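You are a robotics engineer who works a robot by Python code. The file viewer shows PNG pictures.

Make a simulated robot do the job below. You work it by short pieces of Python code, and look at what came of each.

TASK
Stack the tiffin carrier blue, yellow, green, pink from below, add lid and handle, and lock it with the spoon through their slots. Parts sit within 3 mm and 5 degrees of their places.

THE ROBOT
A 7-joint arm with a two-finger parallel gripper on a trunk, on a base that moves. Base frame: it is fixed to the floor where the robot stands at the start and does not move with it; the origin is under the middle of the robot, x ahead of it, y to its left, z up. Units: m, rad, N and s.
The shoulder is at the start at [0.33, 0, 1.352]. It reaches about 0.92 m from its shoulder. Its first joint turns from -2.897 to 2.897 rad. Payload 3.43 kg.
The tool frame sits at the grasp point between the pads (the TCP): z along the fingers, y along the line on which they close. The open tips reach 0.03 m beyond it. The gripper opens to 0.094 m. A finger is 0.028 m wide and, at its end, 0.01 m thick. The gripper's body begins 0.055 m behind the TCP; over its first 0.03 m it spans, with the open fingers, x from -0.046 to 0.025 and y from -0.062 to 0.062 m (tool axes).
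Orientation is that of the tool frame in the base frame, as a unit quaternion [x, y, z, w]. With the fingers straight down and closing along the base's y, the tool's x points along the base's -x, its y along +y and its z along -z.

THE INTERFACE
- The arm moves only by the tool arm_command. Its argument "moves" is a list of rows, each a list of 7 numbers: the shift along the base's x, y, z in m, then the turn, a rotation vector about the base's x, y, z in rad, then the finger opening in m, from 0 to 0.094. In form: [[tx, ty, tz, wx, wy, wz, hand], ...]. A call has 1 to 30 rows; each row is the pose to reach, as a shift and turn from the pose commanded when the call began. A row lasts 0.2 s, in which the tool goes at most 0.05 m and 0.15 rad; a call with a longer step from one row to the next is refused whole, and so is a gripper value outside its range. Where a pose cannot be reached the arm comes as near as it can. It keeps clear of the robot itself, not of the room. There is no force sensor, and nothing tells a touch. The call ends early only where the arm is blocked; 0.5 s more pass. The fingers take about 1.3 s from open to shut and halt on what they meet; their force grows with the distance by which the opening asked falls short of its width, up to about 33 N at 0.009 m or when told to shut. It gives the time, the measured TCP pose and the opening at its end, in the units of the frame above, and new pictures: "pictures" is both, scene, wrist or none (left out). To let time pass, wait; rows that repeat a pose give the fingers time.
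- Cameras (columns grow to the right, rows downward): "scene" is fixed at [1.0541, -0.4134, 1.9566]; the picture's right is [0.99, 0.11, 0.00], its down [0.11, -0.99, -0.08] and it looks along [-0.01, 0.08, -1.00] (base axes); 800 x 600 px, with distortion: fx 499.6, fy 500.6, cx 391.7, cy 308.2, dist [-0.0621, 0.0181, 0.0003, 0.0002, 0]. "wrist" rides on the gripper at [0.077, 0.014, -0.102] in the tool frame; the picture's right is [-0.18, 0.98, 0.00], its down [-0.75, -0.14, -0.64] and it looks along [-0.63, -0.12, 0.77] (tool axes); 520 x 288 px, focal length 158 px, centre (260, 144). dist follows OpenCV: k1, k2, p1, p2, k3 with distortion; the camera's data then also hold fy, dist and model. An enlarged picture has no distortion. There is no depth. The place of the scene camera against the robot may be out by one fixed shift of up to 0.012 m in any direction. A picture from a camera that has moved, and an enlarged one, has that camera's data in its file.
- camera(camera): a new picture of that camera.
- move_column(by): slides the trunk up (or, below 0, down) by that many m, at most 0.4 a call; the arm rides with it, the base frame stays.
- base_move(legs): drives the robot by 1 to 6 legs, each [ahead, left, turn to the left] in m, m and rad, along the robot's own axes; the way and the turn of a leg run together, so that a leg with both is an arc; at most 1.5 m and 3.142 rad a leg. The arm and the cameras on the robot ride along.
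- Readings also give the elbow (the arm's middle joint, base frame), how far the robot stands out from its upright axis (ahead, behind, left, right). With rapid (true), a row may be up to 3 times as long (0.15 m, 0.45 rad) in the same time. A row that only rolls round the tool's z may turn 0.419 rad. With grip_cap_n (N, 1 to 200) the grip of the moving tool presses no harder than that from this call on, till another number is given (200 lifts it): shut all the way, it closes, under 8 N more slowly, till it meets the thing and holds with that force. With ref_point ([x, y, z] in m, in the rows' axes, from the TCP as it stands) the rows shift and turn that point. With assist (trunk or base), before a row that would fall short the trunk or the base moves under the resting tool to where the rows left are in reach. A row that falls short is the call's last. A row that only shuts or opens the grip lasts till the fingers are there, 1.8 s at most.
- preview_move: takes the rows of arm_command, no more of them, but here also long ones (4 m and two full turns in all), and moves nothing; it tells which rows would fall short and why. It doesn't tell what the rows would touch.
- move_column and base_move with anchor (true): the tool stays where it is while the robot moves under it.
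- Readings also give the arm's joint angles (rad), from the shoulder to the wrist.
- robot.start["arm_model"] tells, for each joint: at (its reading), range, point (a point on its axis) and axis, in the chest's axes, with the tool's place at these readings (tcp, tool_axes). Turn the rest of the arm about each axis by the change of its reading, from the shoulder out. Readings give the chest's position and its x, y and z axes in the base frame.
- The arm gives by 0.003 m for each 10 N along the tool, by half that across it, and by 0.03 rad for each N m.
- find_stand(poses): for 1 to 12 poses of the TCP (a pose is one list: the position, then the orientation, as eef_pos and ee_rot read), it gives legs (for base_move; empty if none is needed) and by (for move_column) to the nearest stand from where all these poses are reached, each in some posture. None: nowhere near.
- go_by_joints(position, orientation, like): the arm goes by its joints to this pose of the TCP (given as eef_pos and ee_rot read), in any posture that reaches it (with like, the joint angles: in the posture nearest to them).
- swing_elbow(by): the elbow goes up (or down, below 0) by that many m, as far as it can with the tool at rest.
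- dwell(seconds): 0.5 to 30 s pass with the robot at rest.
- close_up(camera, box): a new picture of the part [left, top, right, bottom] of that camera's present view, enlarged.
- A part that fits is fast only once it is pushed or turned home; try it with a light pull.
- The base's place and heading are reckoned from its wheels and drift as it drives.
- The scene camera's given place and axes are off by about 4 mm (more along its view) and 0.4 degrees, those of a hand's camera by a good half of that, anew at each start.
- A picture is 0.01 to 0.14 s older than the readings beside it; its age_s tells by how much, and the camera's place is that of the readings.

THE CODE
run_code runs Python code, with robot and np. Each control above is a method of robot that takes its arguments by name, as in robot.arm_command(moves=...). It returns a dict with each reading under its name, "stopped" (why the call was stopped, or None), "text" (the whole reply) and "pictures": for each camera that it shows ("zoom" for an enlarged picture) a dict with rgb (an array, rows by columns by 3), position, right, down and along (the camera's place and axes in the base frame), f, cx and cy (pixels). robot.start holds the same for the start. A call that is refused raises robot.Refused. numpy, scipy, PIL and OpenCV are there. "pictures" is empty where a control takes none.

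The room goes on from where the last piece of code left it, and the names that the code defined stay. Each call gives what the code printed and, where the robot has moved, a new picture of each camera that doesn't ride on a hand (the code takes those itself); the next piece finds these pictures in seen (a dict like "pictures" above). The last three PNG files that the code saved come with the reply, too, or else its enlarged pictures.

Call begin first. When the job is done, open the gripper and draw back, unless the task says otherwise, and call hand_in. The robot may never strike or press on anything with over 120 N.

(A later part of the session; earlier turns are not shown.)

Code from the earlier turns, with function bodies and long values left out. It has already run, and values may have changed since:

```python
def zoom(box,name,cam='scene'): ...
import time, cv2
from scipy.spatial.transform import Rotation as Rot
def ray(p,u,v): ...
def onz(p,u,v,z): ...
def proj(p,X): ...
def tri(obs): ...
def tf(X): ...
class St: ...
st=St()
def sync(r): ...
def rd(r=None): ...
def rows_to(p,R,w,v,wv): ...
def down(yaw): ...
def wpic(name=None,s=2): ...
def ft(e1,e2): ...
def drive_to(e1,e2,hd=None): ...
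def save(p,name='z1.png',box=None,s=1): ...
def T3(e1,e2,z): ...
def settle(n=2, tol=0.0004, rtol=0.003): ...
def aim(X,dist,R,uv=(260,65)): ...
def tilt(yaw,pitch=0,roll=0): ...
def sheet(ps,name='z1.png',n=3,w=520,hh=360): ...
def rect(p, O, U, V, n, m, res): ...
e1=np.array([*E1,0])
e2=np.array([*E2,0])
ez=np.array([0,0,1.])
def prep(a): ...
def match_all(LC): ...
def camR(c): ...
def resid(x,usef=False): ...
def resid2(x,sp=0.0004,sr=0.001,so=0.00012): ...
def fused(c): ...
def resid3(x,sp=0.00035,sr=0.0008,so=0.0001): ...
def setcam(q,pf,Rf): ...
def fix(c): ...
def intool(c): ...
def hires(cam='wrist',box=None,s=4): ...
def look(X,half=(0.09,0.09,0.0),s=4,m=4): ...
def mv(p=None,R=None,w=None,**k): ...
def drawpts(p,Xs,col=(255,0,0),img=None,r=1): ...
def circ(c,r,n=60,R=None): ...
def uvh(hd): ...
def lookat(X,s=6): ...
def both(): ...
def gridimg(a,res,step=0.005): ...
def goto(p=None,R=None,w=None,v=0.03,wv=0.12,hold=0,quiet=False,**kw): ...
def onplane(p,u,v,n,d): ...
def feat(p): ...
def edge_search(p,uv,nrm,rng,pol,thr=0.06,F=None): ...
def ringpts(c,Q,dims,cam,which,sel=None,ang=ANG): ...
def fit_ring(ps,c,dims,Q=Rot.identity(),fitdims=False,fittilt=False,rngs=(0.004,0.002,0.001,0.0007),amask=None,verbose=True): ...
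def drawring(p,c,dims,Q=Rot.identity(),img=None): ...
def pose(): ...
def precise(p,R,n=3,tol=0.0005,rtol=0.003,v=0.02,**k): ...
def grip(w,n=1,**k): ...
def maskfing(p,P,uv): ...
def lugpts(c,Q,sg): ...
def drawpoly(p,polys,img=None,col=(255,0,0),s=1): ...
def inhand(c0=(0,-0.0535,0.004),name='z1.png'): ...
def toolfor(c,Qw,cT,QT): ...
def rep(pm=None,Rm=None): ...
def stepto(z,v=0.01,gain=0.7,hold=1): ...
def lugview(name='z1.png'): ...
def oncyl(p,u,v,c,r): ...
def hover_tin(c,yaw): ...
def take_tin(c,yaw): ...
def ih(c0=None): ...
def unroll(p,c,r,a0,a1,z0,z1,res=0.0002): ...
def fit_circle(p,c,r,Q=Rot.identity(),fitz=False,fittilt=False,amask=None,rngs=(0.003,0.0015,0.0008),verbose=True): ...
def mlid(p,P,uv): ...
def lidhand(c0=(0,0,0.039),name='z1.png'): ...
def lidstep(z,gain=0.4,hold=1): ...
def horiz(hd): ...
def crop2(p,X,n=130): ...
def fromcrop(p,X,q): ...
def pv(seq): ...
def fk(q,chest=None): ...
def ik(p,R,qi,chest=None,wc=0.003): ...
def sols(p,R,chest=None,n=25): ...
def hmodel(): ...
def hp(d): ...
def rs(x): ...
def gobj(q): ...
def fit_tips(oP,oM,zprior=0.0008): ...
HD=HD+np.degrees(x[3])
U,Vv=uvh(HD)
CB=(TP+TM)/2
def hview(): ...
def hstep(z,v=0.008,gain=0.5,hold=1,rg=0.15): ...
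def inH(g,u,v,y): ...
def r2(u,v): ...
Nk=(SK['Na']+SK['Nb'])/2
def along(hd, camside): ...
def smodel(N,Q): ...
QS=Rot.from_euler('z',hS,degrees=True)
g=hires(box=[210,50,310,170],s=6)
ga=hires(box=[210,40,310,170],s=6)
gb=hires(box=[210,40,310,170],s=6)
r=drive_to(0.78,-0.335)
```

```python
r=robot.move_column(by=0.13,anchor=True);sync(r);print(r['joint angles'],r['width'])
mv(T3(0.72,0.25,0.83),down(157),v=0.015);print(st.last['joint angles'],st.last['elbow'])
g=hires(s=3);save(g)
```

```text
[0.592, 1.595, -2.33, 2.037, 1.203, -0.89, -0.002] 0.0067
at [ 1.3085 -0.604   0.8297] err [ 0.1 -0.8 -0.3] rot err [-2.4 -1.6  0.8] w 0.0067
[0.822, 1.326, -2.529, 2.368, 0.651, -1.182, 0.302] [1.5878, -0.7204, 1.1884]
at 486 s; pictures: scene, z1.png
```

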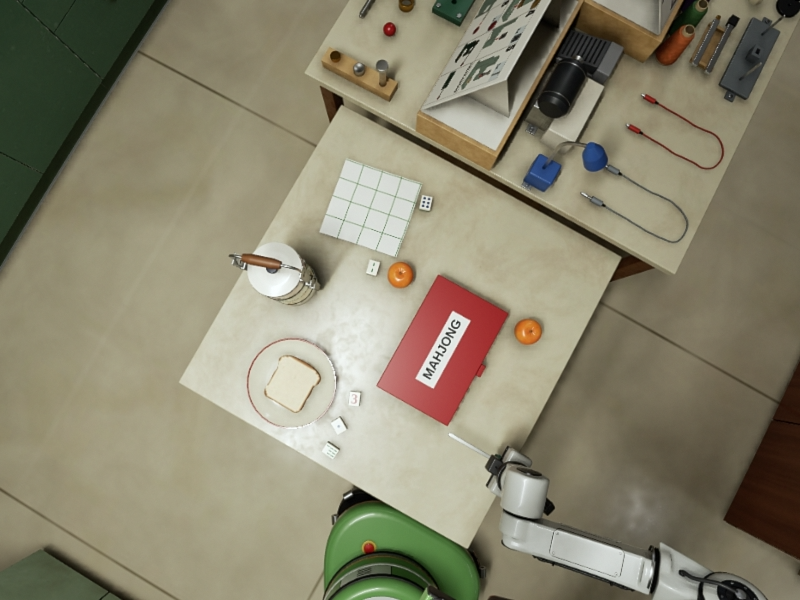

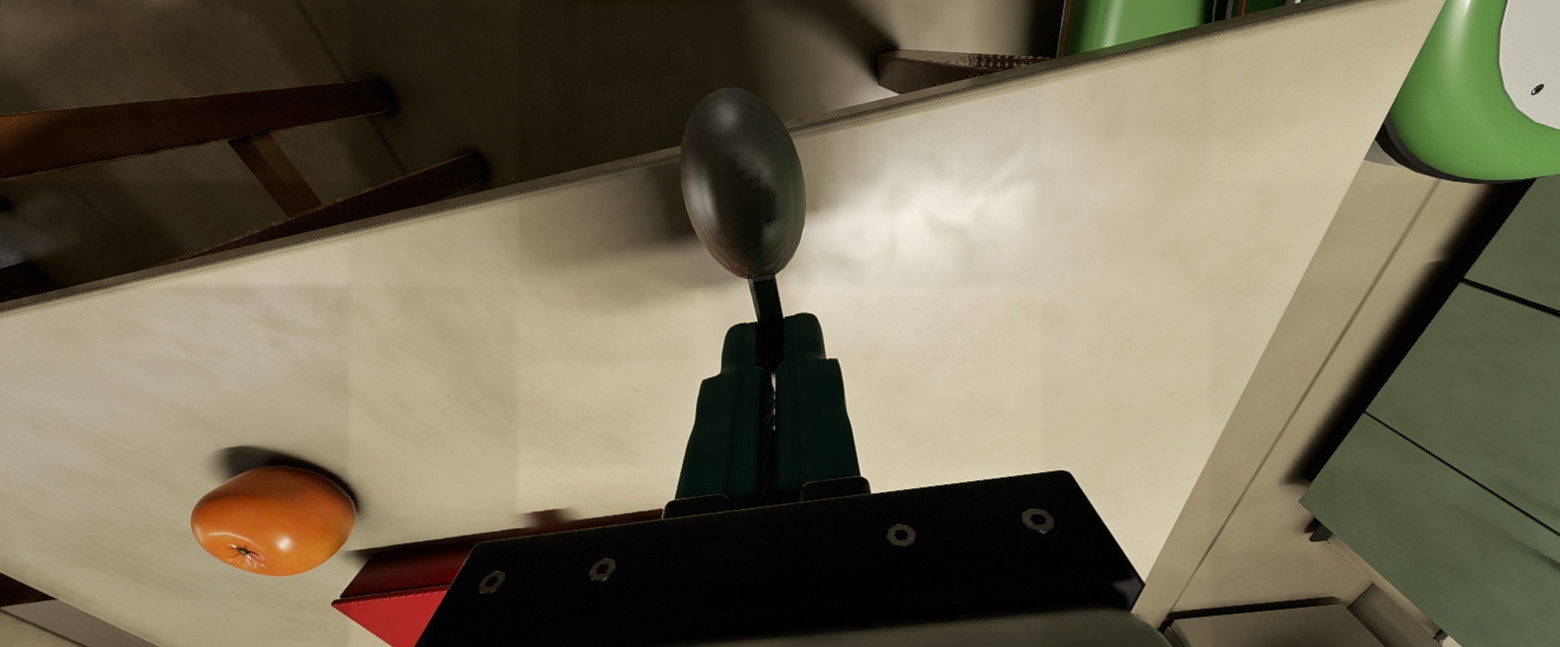

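```python
for u,v in[(2,313),(680,160),(795,137),(1100,66),(1380,1)]: print(tf(onz(g,u,v,0.74)))
t=intool(gb)
for q in[(236,318),(290,308)]: print(onplane(t,*q,[0,0,1],0.0275))
mv(T3(0.725,0.25,0.785),down(157),v=0.01)
g=hires(box=[170,10,340,130],s=5)
save(gridimg(rect(g,T3(0.77,0.25,0.74),e2,-e1,1200,600,0.0001)[0],0.0001,0.005))
print(tf(g['tp']),g['tp'][2])
```

```text
[0.769  0.5873]
[0.7718 0.2752]
[0.7713 0.2332]
[0.7728 0.1324]
[0.774  0.0523]
[ 0.0282 -0.0036  0.0275]
[0.0282 0.0043 0.0275]
at [ 1.3129 -0.6066  0.7839] err [-0.1 -1.4 -1.1] rot err [-2.4 -1.6  0.8] w 0.0067
[0.7242 0.2482] 0.7841521570090838
at 487 s; pictures: scene, z1.png
```

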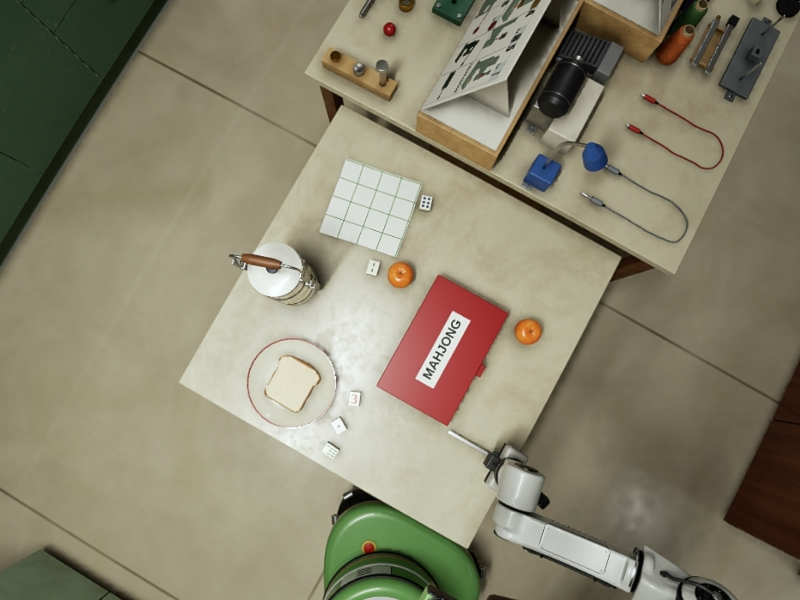

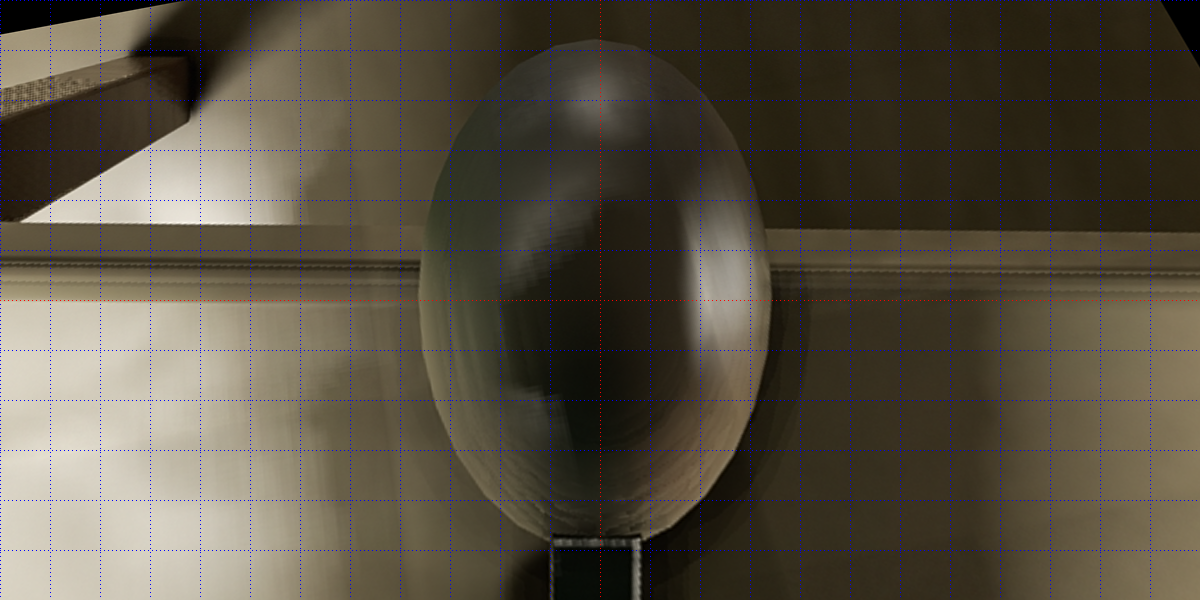

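```python
precise(T3(0.7335,0.25,0.776),down(157),n=2,v=0.005)
for dz in(0.003,0.002,0.0015):
    goto(st.p-[0,0,dz],hold=2,quiet=True); pm,Rm=pose(); print('cmd',round(st.p[2]-st.off[2],4),'meas',tf(pm),pm[2])
grip(0.016,2)
g=hires(box=[200,20,320,160],s=5)
mv(st.p+[0,0,0.01],v=0.004)
g2=hires(box=[200,20,320,160],s=5)
sheet([gridimg(rect(a,T3(0.77,0.25,0.741),e2,-e1,600,800,0.0001)[0],0.0001,0.005) for a in(g,g2)],n=2,w=600,hh=800)
```

```text
precise [ 1.32   -0.6081  0.7754] err mm [-0.8  0.4 -0.6] mrad [-2.5  4.2 -0.4] it 2 w 0.0067
cmd 0.773 meas [0.7338 0.2508] 0.7720814645579792
cmd 0.771 meas [0.7342 0.2506] 0.7701065948275855
cmd 0.7695 meas [0.7338 0.2504] 0.7691157317959447
width 0.0153 None [1.3221, -0.6079, 0.7704]
at [ 1.3209 -0.6074  0.7793] err [-0.9 -0.3  0. ] rot err [-3.9 -3.8 -1.1] w 0.0158
at 495 s; pictures: scene, z1.png
```

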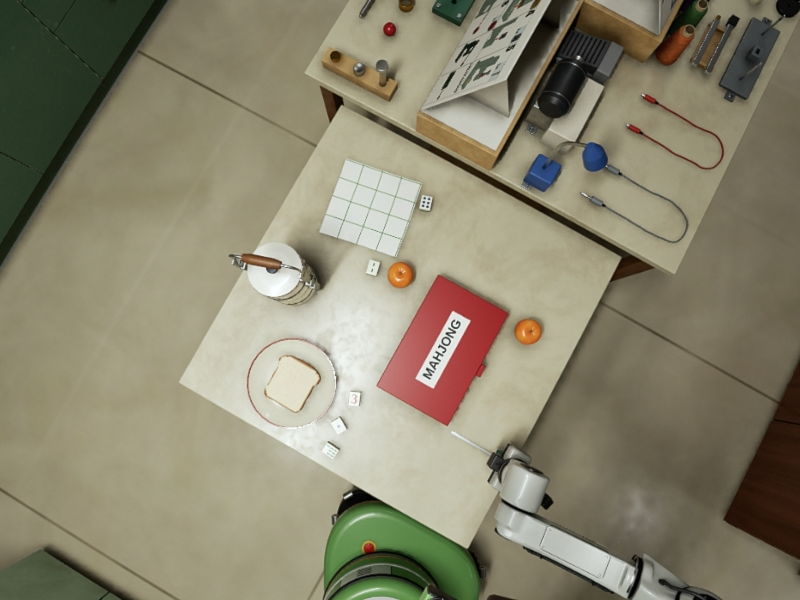

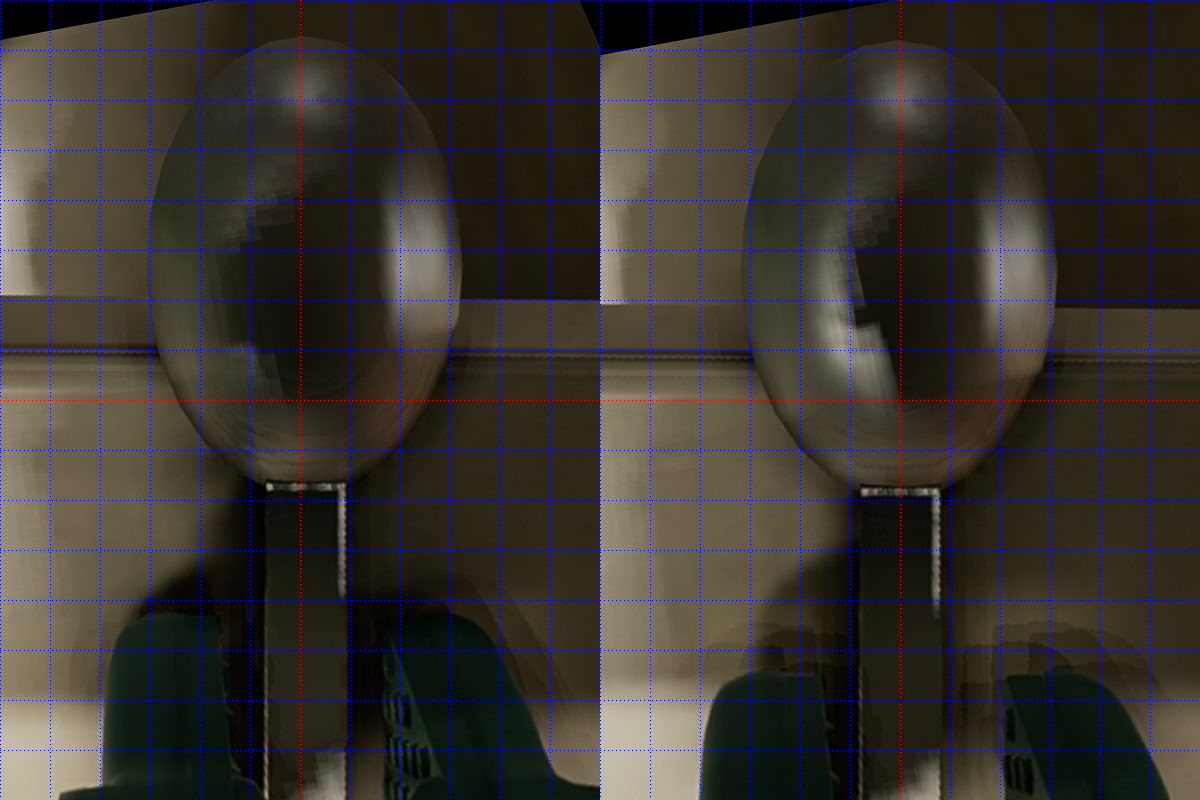

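```python
mv(st.p+[0,0,0.04],v=0.01)
mv(T3(0.80,0.36,0.86),down(110),w=0.05);print(st.last['joint angles'],st.last['elbow'])
r=robot.move_column(by=-0.10,anchor=True);sync(r)
mv(T3(0.88,0.36,0.86),down(67));print(st.last['joint angles'],st.last['elbow'])
Ra=along(157,1)
mv(T3(0.86,0.30,0.83),Ra,v=0.02,wv=0.07);print(st.last['joint angles'],st.last['elbow'])
mv(T3(0.87,0.25,0.78),Ra,v=0.02);print(st.last['joint angles'],st.last['elbow'])
g=hires(s=3);save(g)
```

```text
at [ 1.3204 -0.6087  0.8198] err [-1.4 -1.6  0.5] rot err [-3.9 -3.8 -1.1] w 0.0158
at [ 1.425  -0.5345  0.8599] err [-0.1 -1.3 -0.1] rot err [-3.3  2.3 -3.7] w 0.0498
[1.115, 1.225, -2.161, 2.203, 0.935, -1.346, 0.524] [1.6083, -0.8092, 1.1604]
at [ 1.4985 -0.5642  0.8597] err [-0.2  0.3 -0.3] rot err [-0.6 -2.8 -0. ] w 0.0498
[1.332, 1.312, -1.918, 2.339, 1.141, -1.515, 1.068] [1.6236, -0.8865, 1.0982]
at [ 1.4572 -0.6127  0.829 ] err [ 0.3 -0.8 -1. ] rot err [ 8.2 -4.7 -4.3] w 0.0498
[1.805, 0.77, -1.759, 1.698, 2.321, -1.574, -0.049] [1.4923, -0.9789, 0.9346]
at [ 1.4463 -0.6623  0.7789] err [-0.2 -0.5 -1.1] rot err [ 7.4 -8.7 -4.3] w 0.0498
[1.932, 0.759, -1.895, 1.635, 2.279, -1.641, -0.183] [1.4697, -1.0041, 0.9261]
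at 509 s; pictures: scene, z1.png
```

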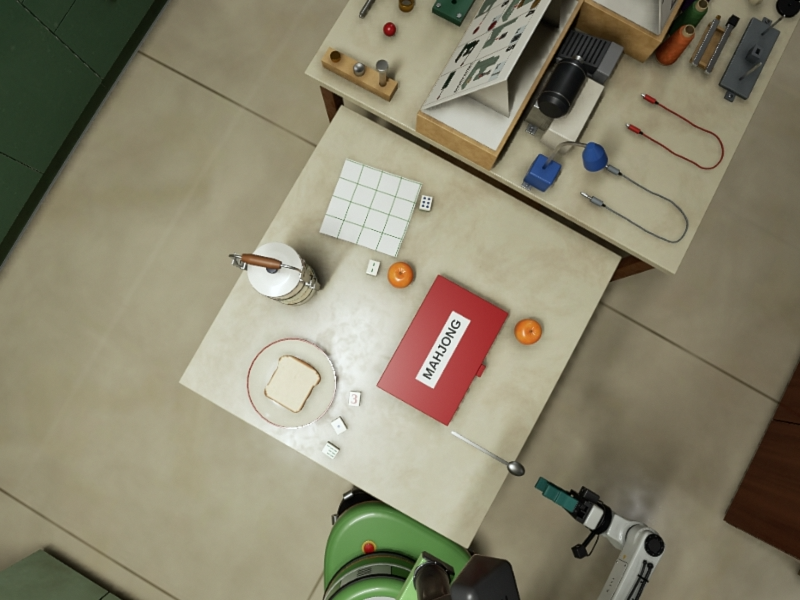

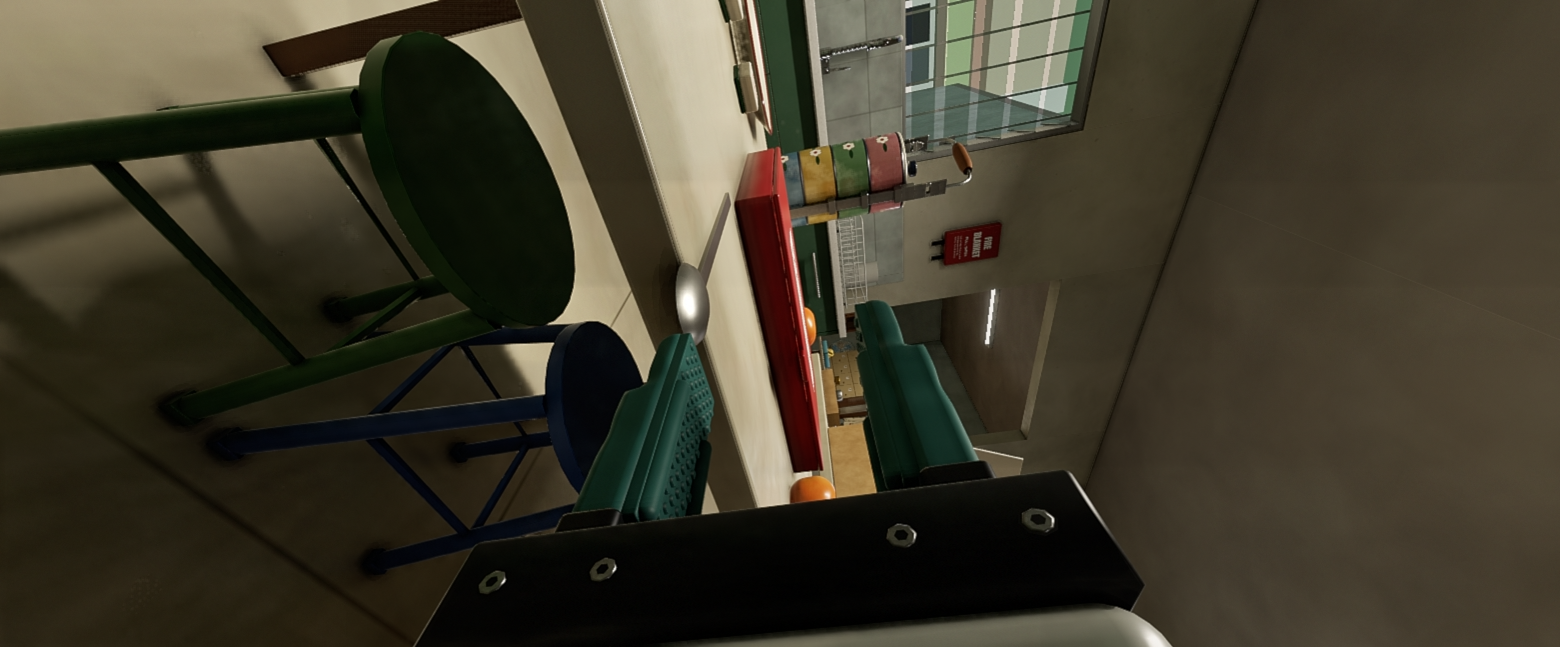

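```python
precise(T3(0.85,0.25,0.728),Ra,n=2,v=0.015)
Bc=T3(0.783,0.25,0.741)
g=lookat(Bc);g1=look(T3(0.7,0.25,0.741),half=(0.1,0.05,0.012),s=6)
print(g['position'])
save(np.rot90(g1['rgb'],1),'z2.png',s=2)
d=Bc-g['position'];d[2]=0;d/=np.linalg.norm(d)
save(gridimg(rect(g,Bc,np.cross(d,ez),-ez,1100,500,0.00005)[0],0.00005,0.002))
```

```text
precise [ 1.4277 -0.6542  0.7294] err mm [-0.5 -0.2  1.4] mrad [ 2.8 -0.9 -1.9] it 2 w 0.0498
[ 1.4931 -0.7678  0.7442]
at 511 s; pictures: scene, z2.png, z1.png
```

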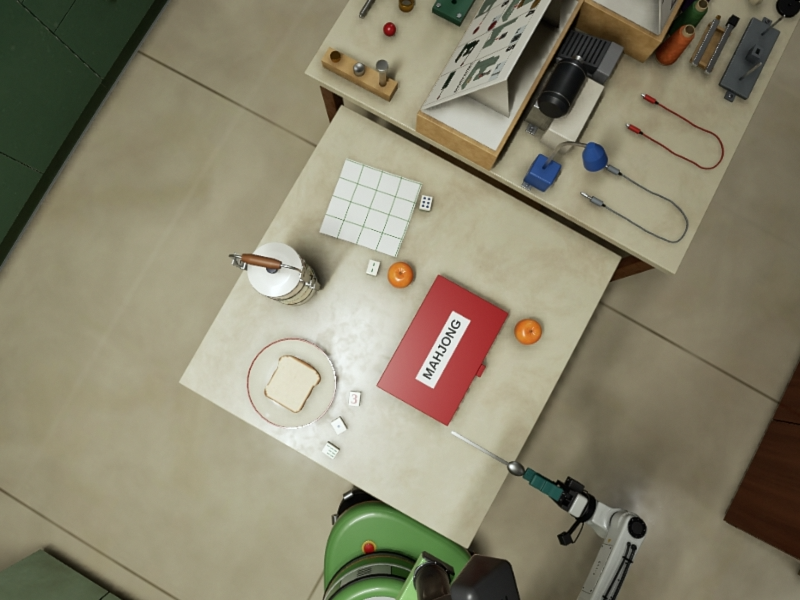

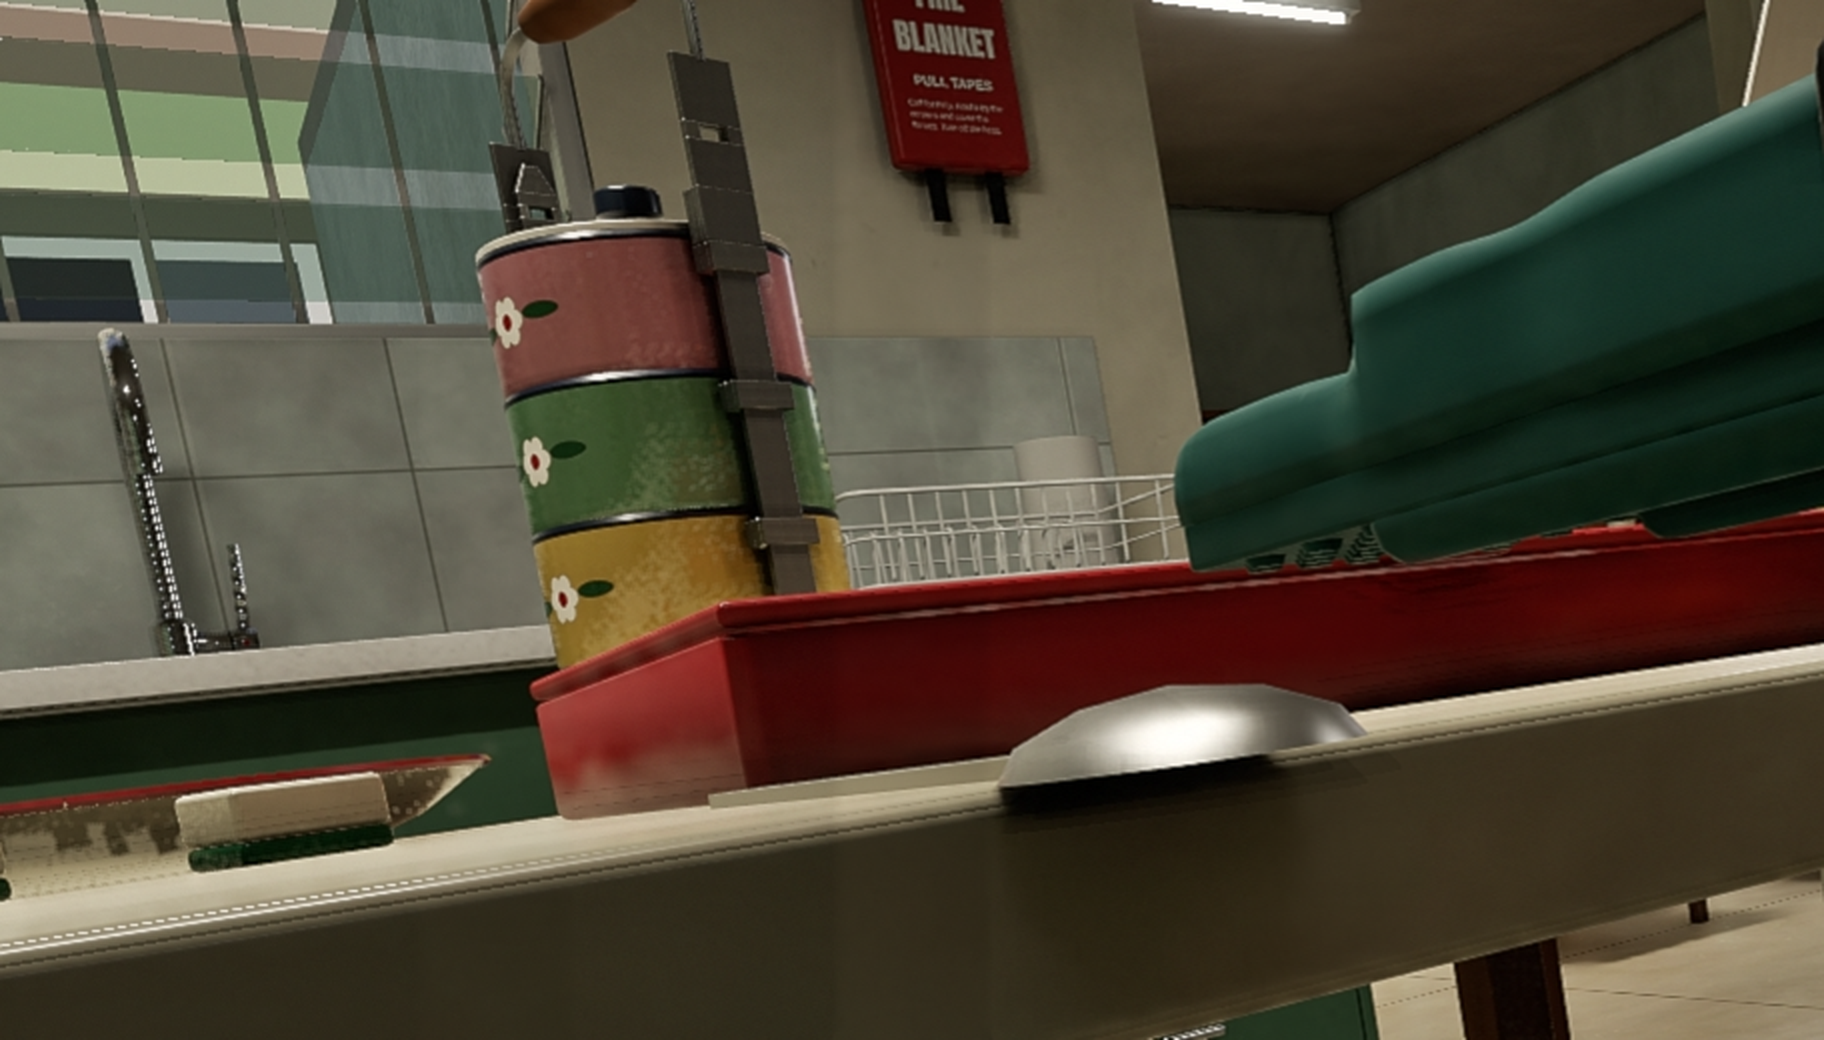

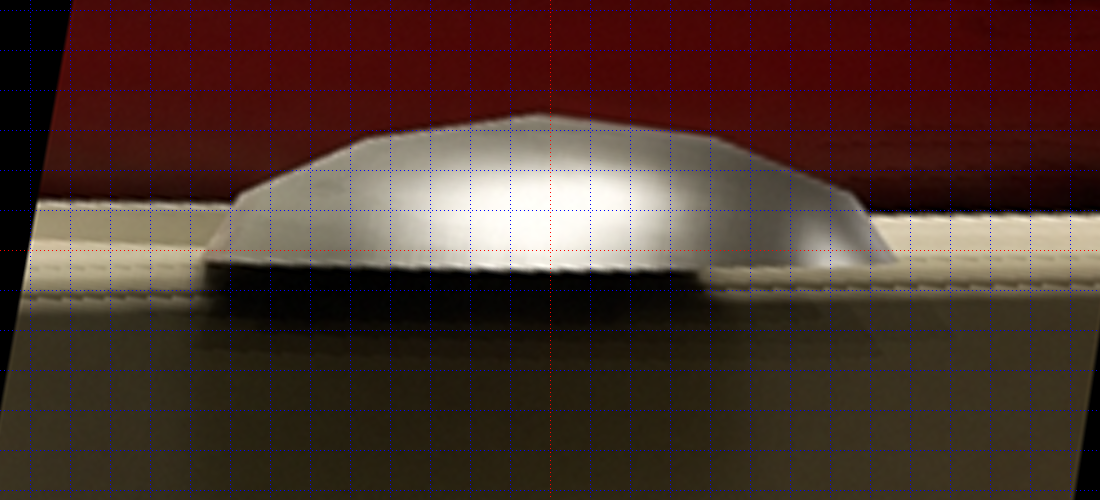

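```python
precise(T3(0.85,0.25,0.7445),Ra,n=1,v=0.01)
grip(0.03,2)
precise(T3(0.825,0.25,0.7445),Ra,n=2,v=0.008)
precise(T3(0.812,0.25,0.7445),Ra,n=1,v=0.005)
g=hires(box=[215,55,305,150],s=6);save(np.rot90(g['rgb'],1),s=1.5)
zz=zoom([470,440,570,515],'z2.png')
```

```text
precise [ 1.428  -0.6542  0.744 ] err mm [-0.1 -0.2 -0.5] mrad [-3.3  4.7  3.2] it 1 w 0.0498
width 0.0296 None [1.4278, -0.6544, 0.7457]
precise [ 1.4053 -0.6444  0.745 ] err mm [ 0.2 -0.2  0.5] mrad [-2.5 -4.5 -5.3] it 2 w 0.0296
precise [ 1.3933 -0.638   0.7451] err mm [0.2 1.1 0.6] mrad [-4.8  4.7  4.3] it 1 w 0.0296
at 519 s; pictures: scene, z1.png, z2.png
```

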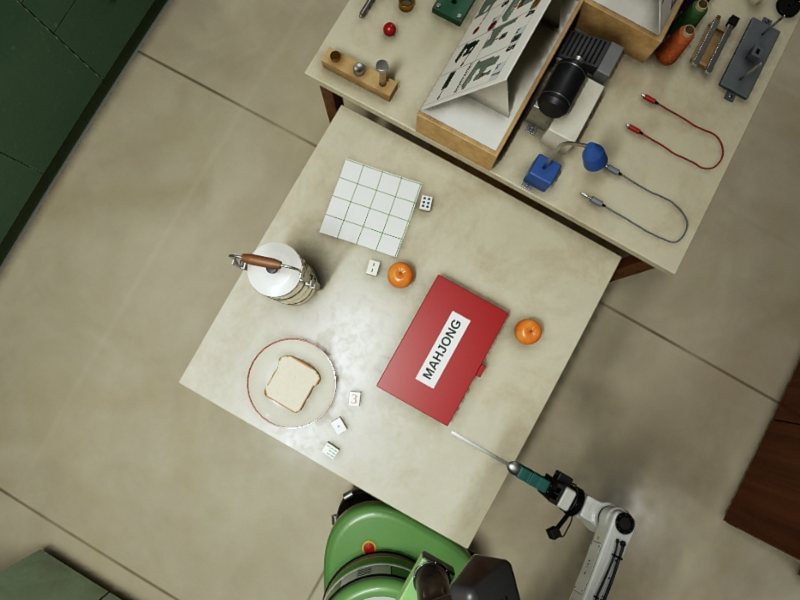

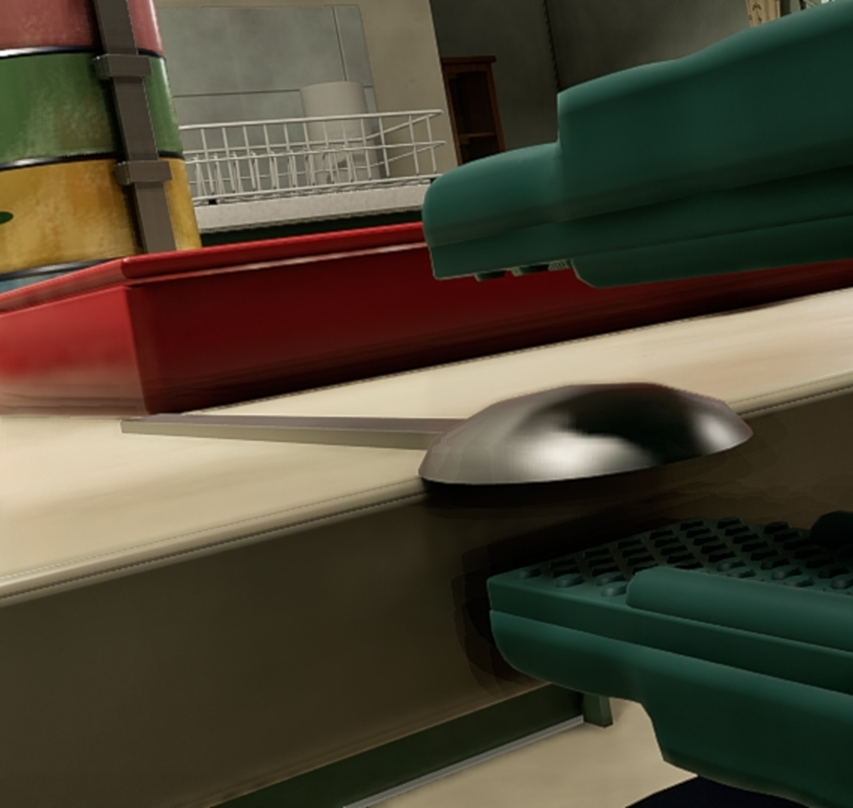

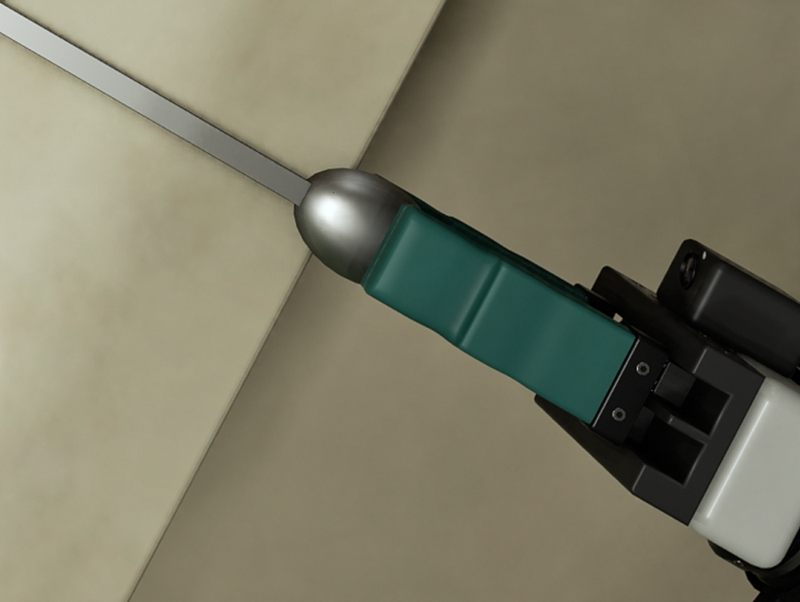

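```python
precise(T3(0.8065,0.25,0.7445),Ra,n=1,v=0.003,tol=0.0009,rtol=0.008)
def sview(): return hires(box=[215,55,305,150],s=6)
ga=sview()
grip(0.016,2)
grip(0.0,3);st.last=robot.dwell(seconds=1.0);print(st.last['width'])
gb=sview()
mv(st.p+[0,0,0.004],v=0.003);mv(st.p+[0,0,0.012],v=0.004)
gc=sview()
sheet([np.rot90(a['rgb'],1) for a in(ga,gb,gc)],n=3,w=520,hh=540)
```

```text
precise [ 1.3888 -0.6372  0.7441] err mm [ 0.7 -0.2 -0.4] mrad [-4.4  3.   2.3] it 0 w 0.0296
width 0.0159 None [1.3899, -0.6373, 0.7441]
width 0.0066 None [1.3899, -0.6372, 0.7448]
0.0066
at [ 1.3879 -0.6355  0.7478] err [-0.8  0.7 -1.6] rot err [ 1.9 -2.1 -1.8] w 0.0066
at [ 1.3874 -0.6355  0.7601] err [-1.3  0.7 -1.3] rot err [ 0.3  0.3 -1.8] w 0.0065
at 525 s; pictures: scene, z1.png
```

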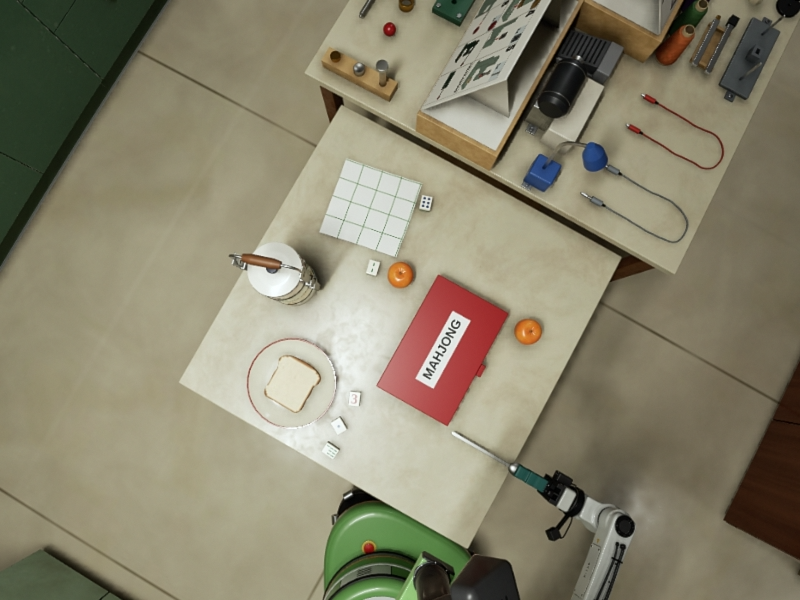

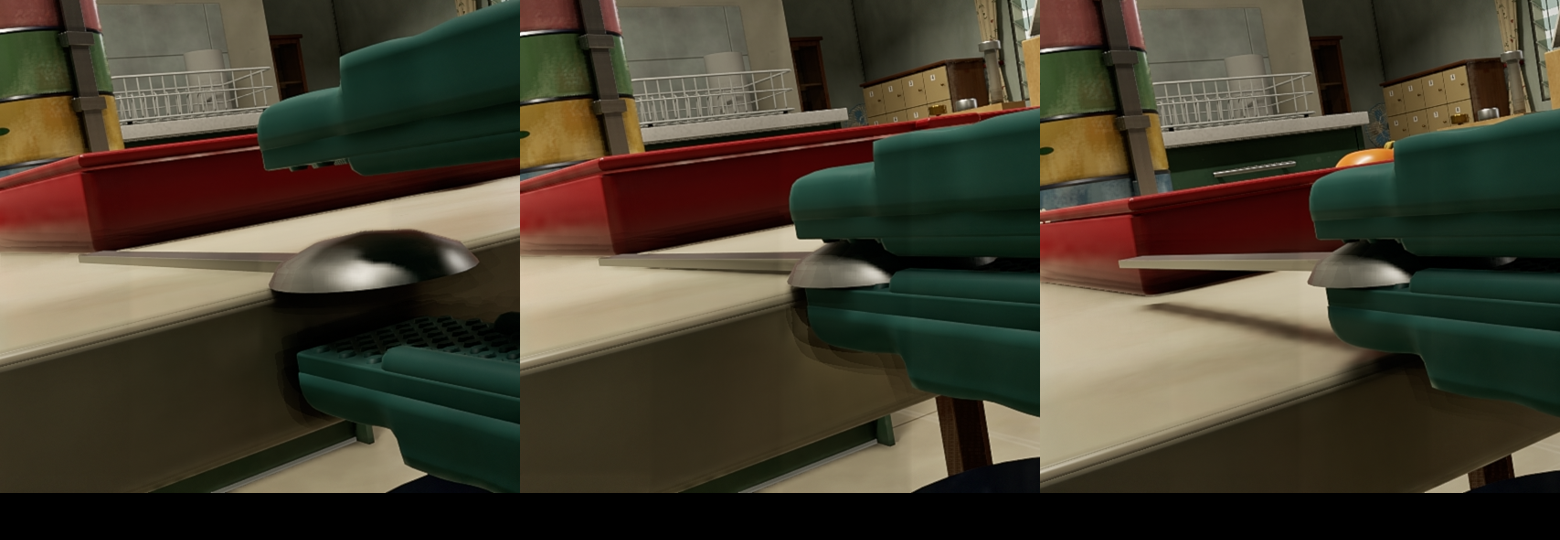

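```python
def tipv():
    g=intool(hires(box=[215,50,301,98],s=6)); return g
t0=tipv()
mv(st.p+[0,0,0.06],v=0.01)
mv(T3(0.74,0.27,0.86),v=0.015)
t1=tipv(); st.last=robot.dwell(seconds=8); t2=tipv();print(st.last['width'])
def tcrop(g,X,k=4):
    u,v=proj(g,X)[0];M=np.array([[k,0,260-k*(u-0.5)],[0,k,260-k*(v-0.5)]]);return cv2.warpAffine(g['rgb'],M,(520,520),flags=cv2.INTER_CUBIC)
Tt=np.array([0,-0.0025,0.2])
sheet([tcrop(a,Tt) for a in(t0,t1,t2)],n=3,w=520,hh=520)
```

```text
at [ 1.3898 -0.6376  0.821 ] err [ 1.1 -1.4 -0.4] rot err [ 1.9 -2.1 -1.8] w 0.0065
at [ 1.3347 -0.5942  0.8606] err [ 0.  -1.6  0.6] rot err [-0.1 -1.7  0.2] w 0.0065
0.0065
at 537 s; pictures: scene, z1.png
```

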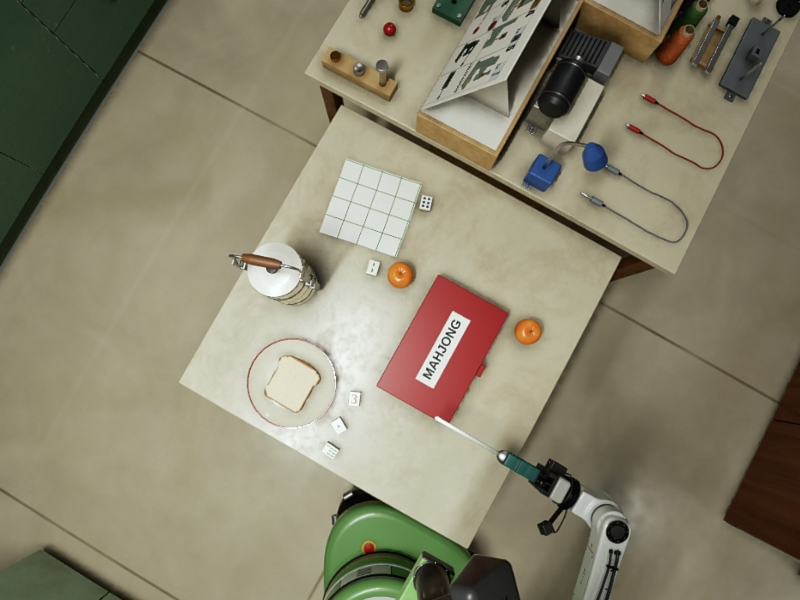

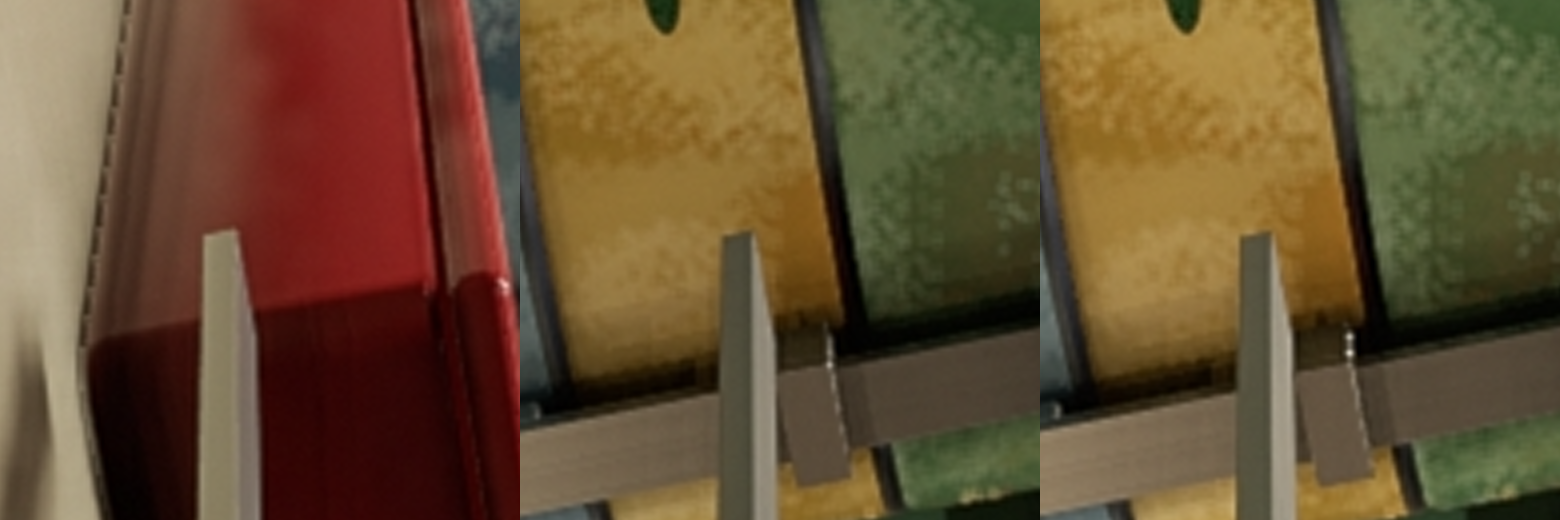

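```python
def fromt(g,X,q,k=4): return proj(g,X)[0]+(np.array(q)-260)/k
for q in[(201,237),(230,232)]: print(onplane(t2,*fromt(t2,Tt,q),[0,0,1],0.196))
gs=intool(hires(box=[225,60,290,135],s=6))
def stemrect(gs,x=0.004):
    return gridimg(rect(gs,np.array([x,-0.003,0.13]),np.array([0,0,1.]),np.array([0,-0.25,0]),1560,300,0.0001)[0],0.0001,0.004)
a=stemrect(gs);b=gridimg(rect(gs,np.array([0,-0.0018,0.13]),np.array([0,0,1.]),np.array([-0.5,0,0]),1560,300,0.0001)[0],0.0001,0.004)
sheet([a,b],n=1,w=1560,hh=300)
zz=zoom([425,400,555,498],'z2.png')
```

```text
[ 0.0034 -0.0063  0.196 ]
[ 0.0034 -0.0041  0.196 ]
at 537 s; pictures: z1.png, z2.png
```

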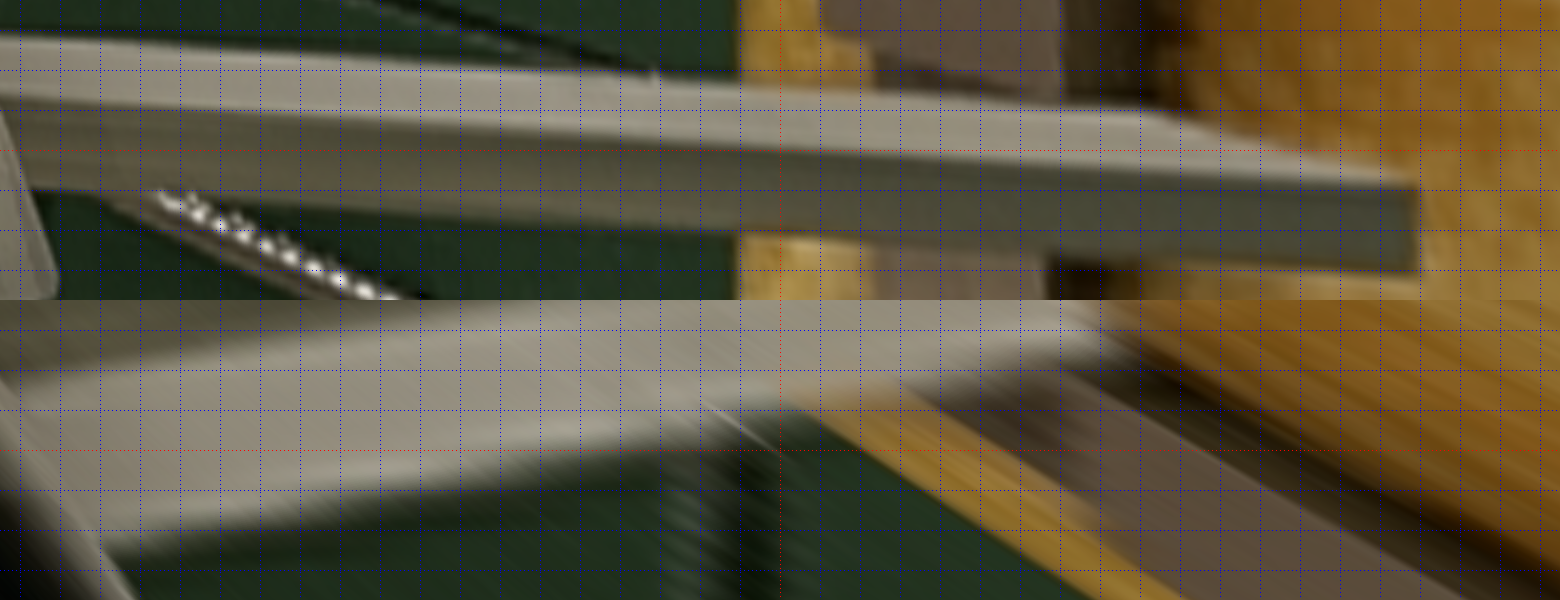

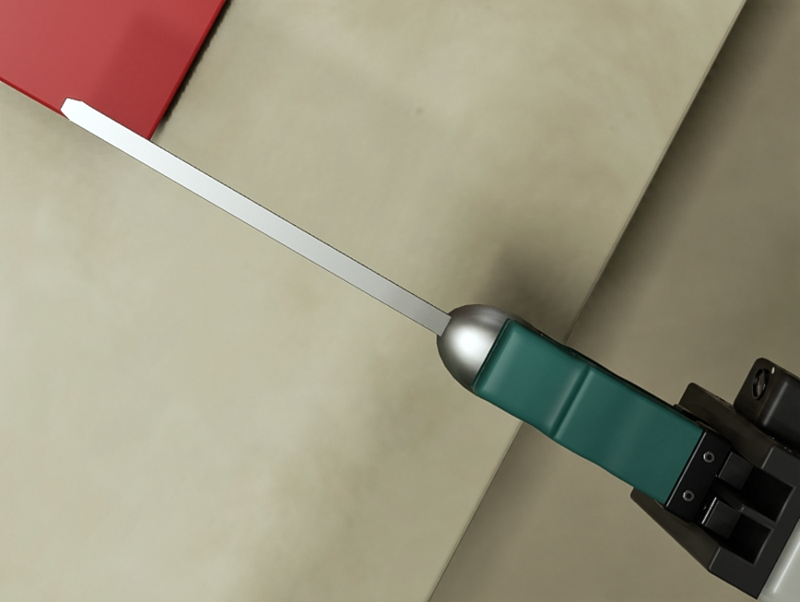

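```python
St=np.array([-0.0004,-0.0052,0.201]); dSt=np.array([-0.002,-0.0162,1.0]);dSt/=np.linalg.norm(dSt)
# spoon frame: x along the stem toward the tip, z up
zt_=np.array([0,1.0,0]);zt_-=dSt*(zt_@dSt);zt_/=np.linalg.norm(zt_)
QSt=Rot.from_matrix(np.array([dSt,np.cross(zt_,dSt),zt_]).T)
ZS=0.9852
def spose(u,v=0,dz=0): return toolfor(CB+u*U+v*Vv+[0,0,ZS+dz],Rot.from_euler('z',HD+180,degrees=True),St,QSt)
mv(T3(0.72,0.36,0.97),v=0.02)
p,R=spose(0.20);mv(p,R,v=0.02);print(st.last['joint angles'],st.last['elbow'])
p,R=spose(0.12);mv(p,R,v=0.015);print(st.last['joint angles'],st.last['elbow'])
pv([spose(0.05),spose(-0.02),spose(-0.09)])
g=hires(box=[215,20,315,110],s=6)
SN=CB+0.0674*U+[0,0,0.9858];SF=CB-0.0605*U+[0,0,0.985]
save(np.rot90(drawpts(g,[SN,SF],r=1.2),1),s=2)
zz=zoom([215,225,375,345],'z2.png')
```

```text
at [ 1.3522 -0.5023  0.97  ] err [ 0.8 -0.4  0. ] rot err [-0.1 -1.7  0.2] w 0.0065
at [ 1.1862 -0.2857  0.9862] err [-1.4 -0.1 -0.9] rot err [ 3.1 -4.3 -0.4] w 0.0065
[0.445, 0.895, -1.115, 1.436, 2.283, -1.175, 0.274] [1.4703, -0.6349, 0.9859]
at [ 1.1081 -0.2794  0.9864] err [ 0.2 -0.5 -0.7] rot err [ 1.1 -4.2 -2.3] w 0.0065
[0.326, 0.888, -1.136, 1.473, 2.236, -1.023, 0.304] [1.4391, -0.618, 0.9833]
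every row is in reach
at 544 s; pictures: scene, z1.png, z2.png
```

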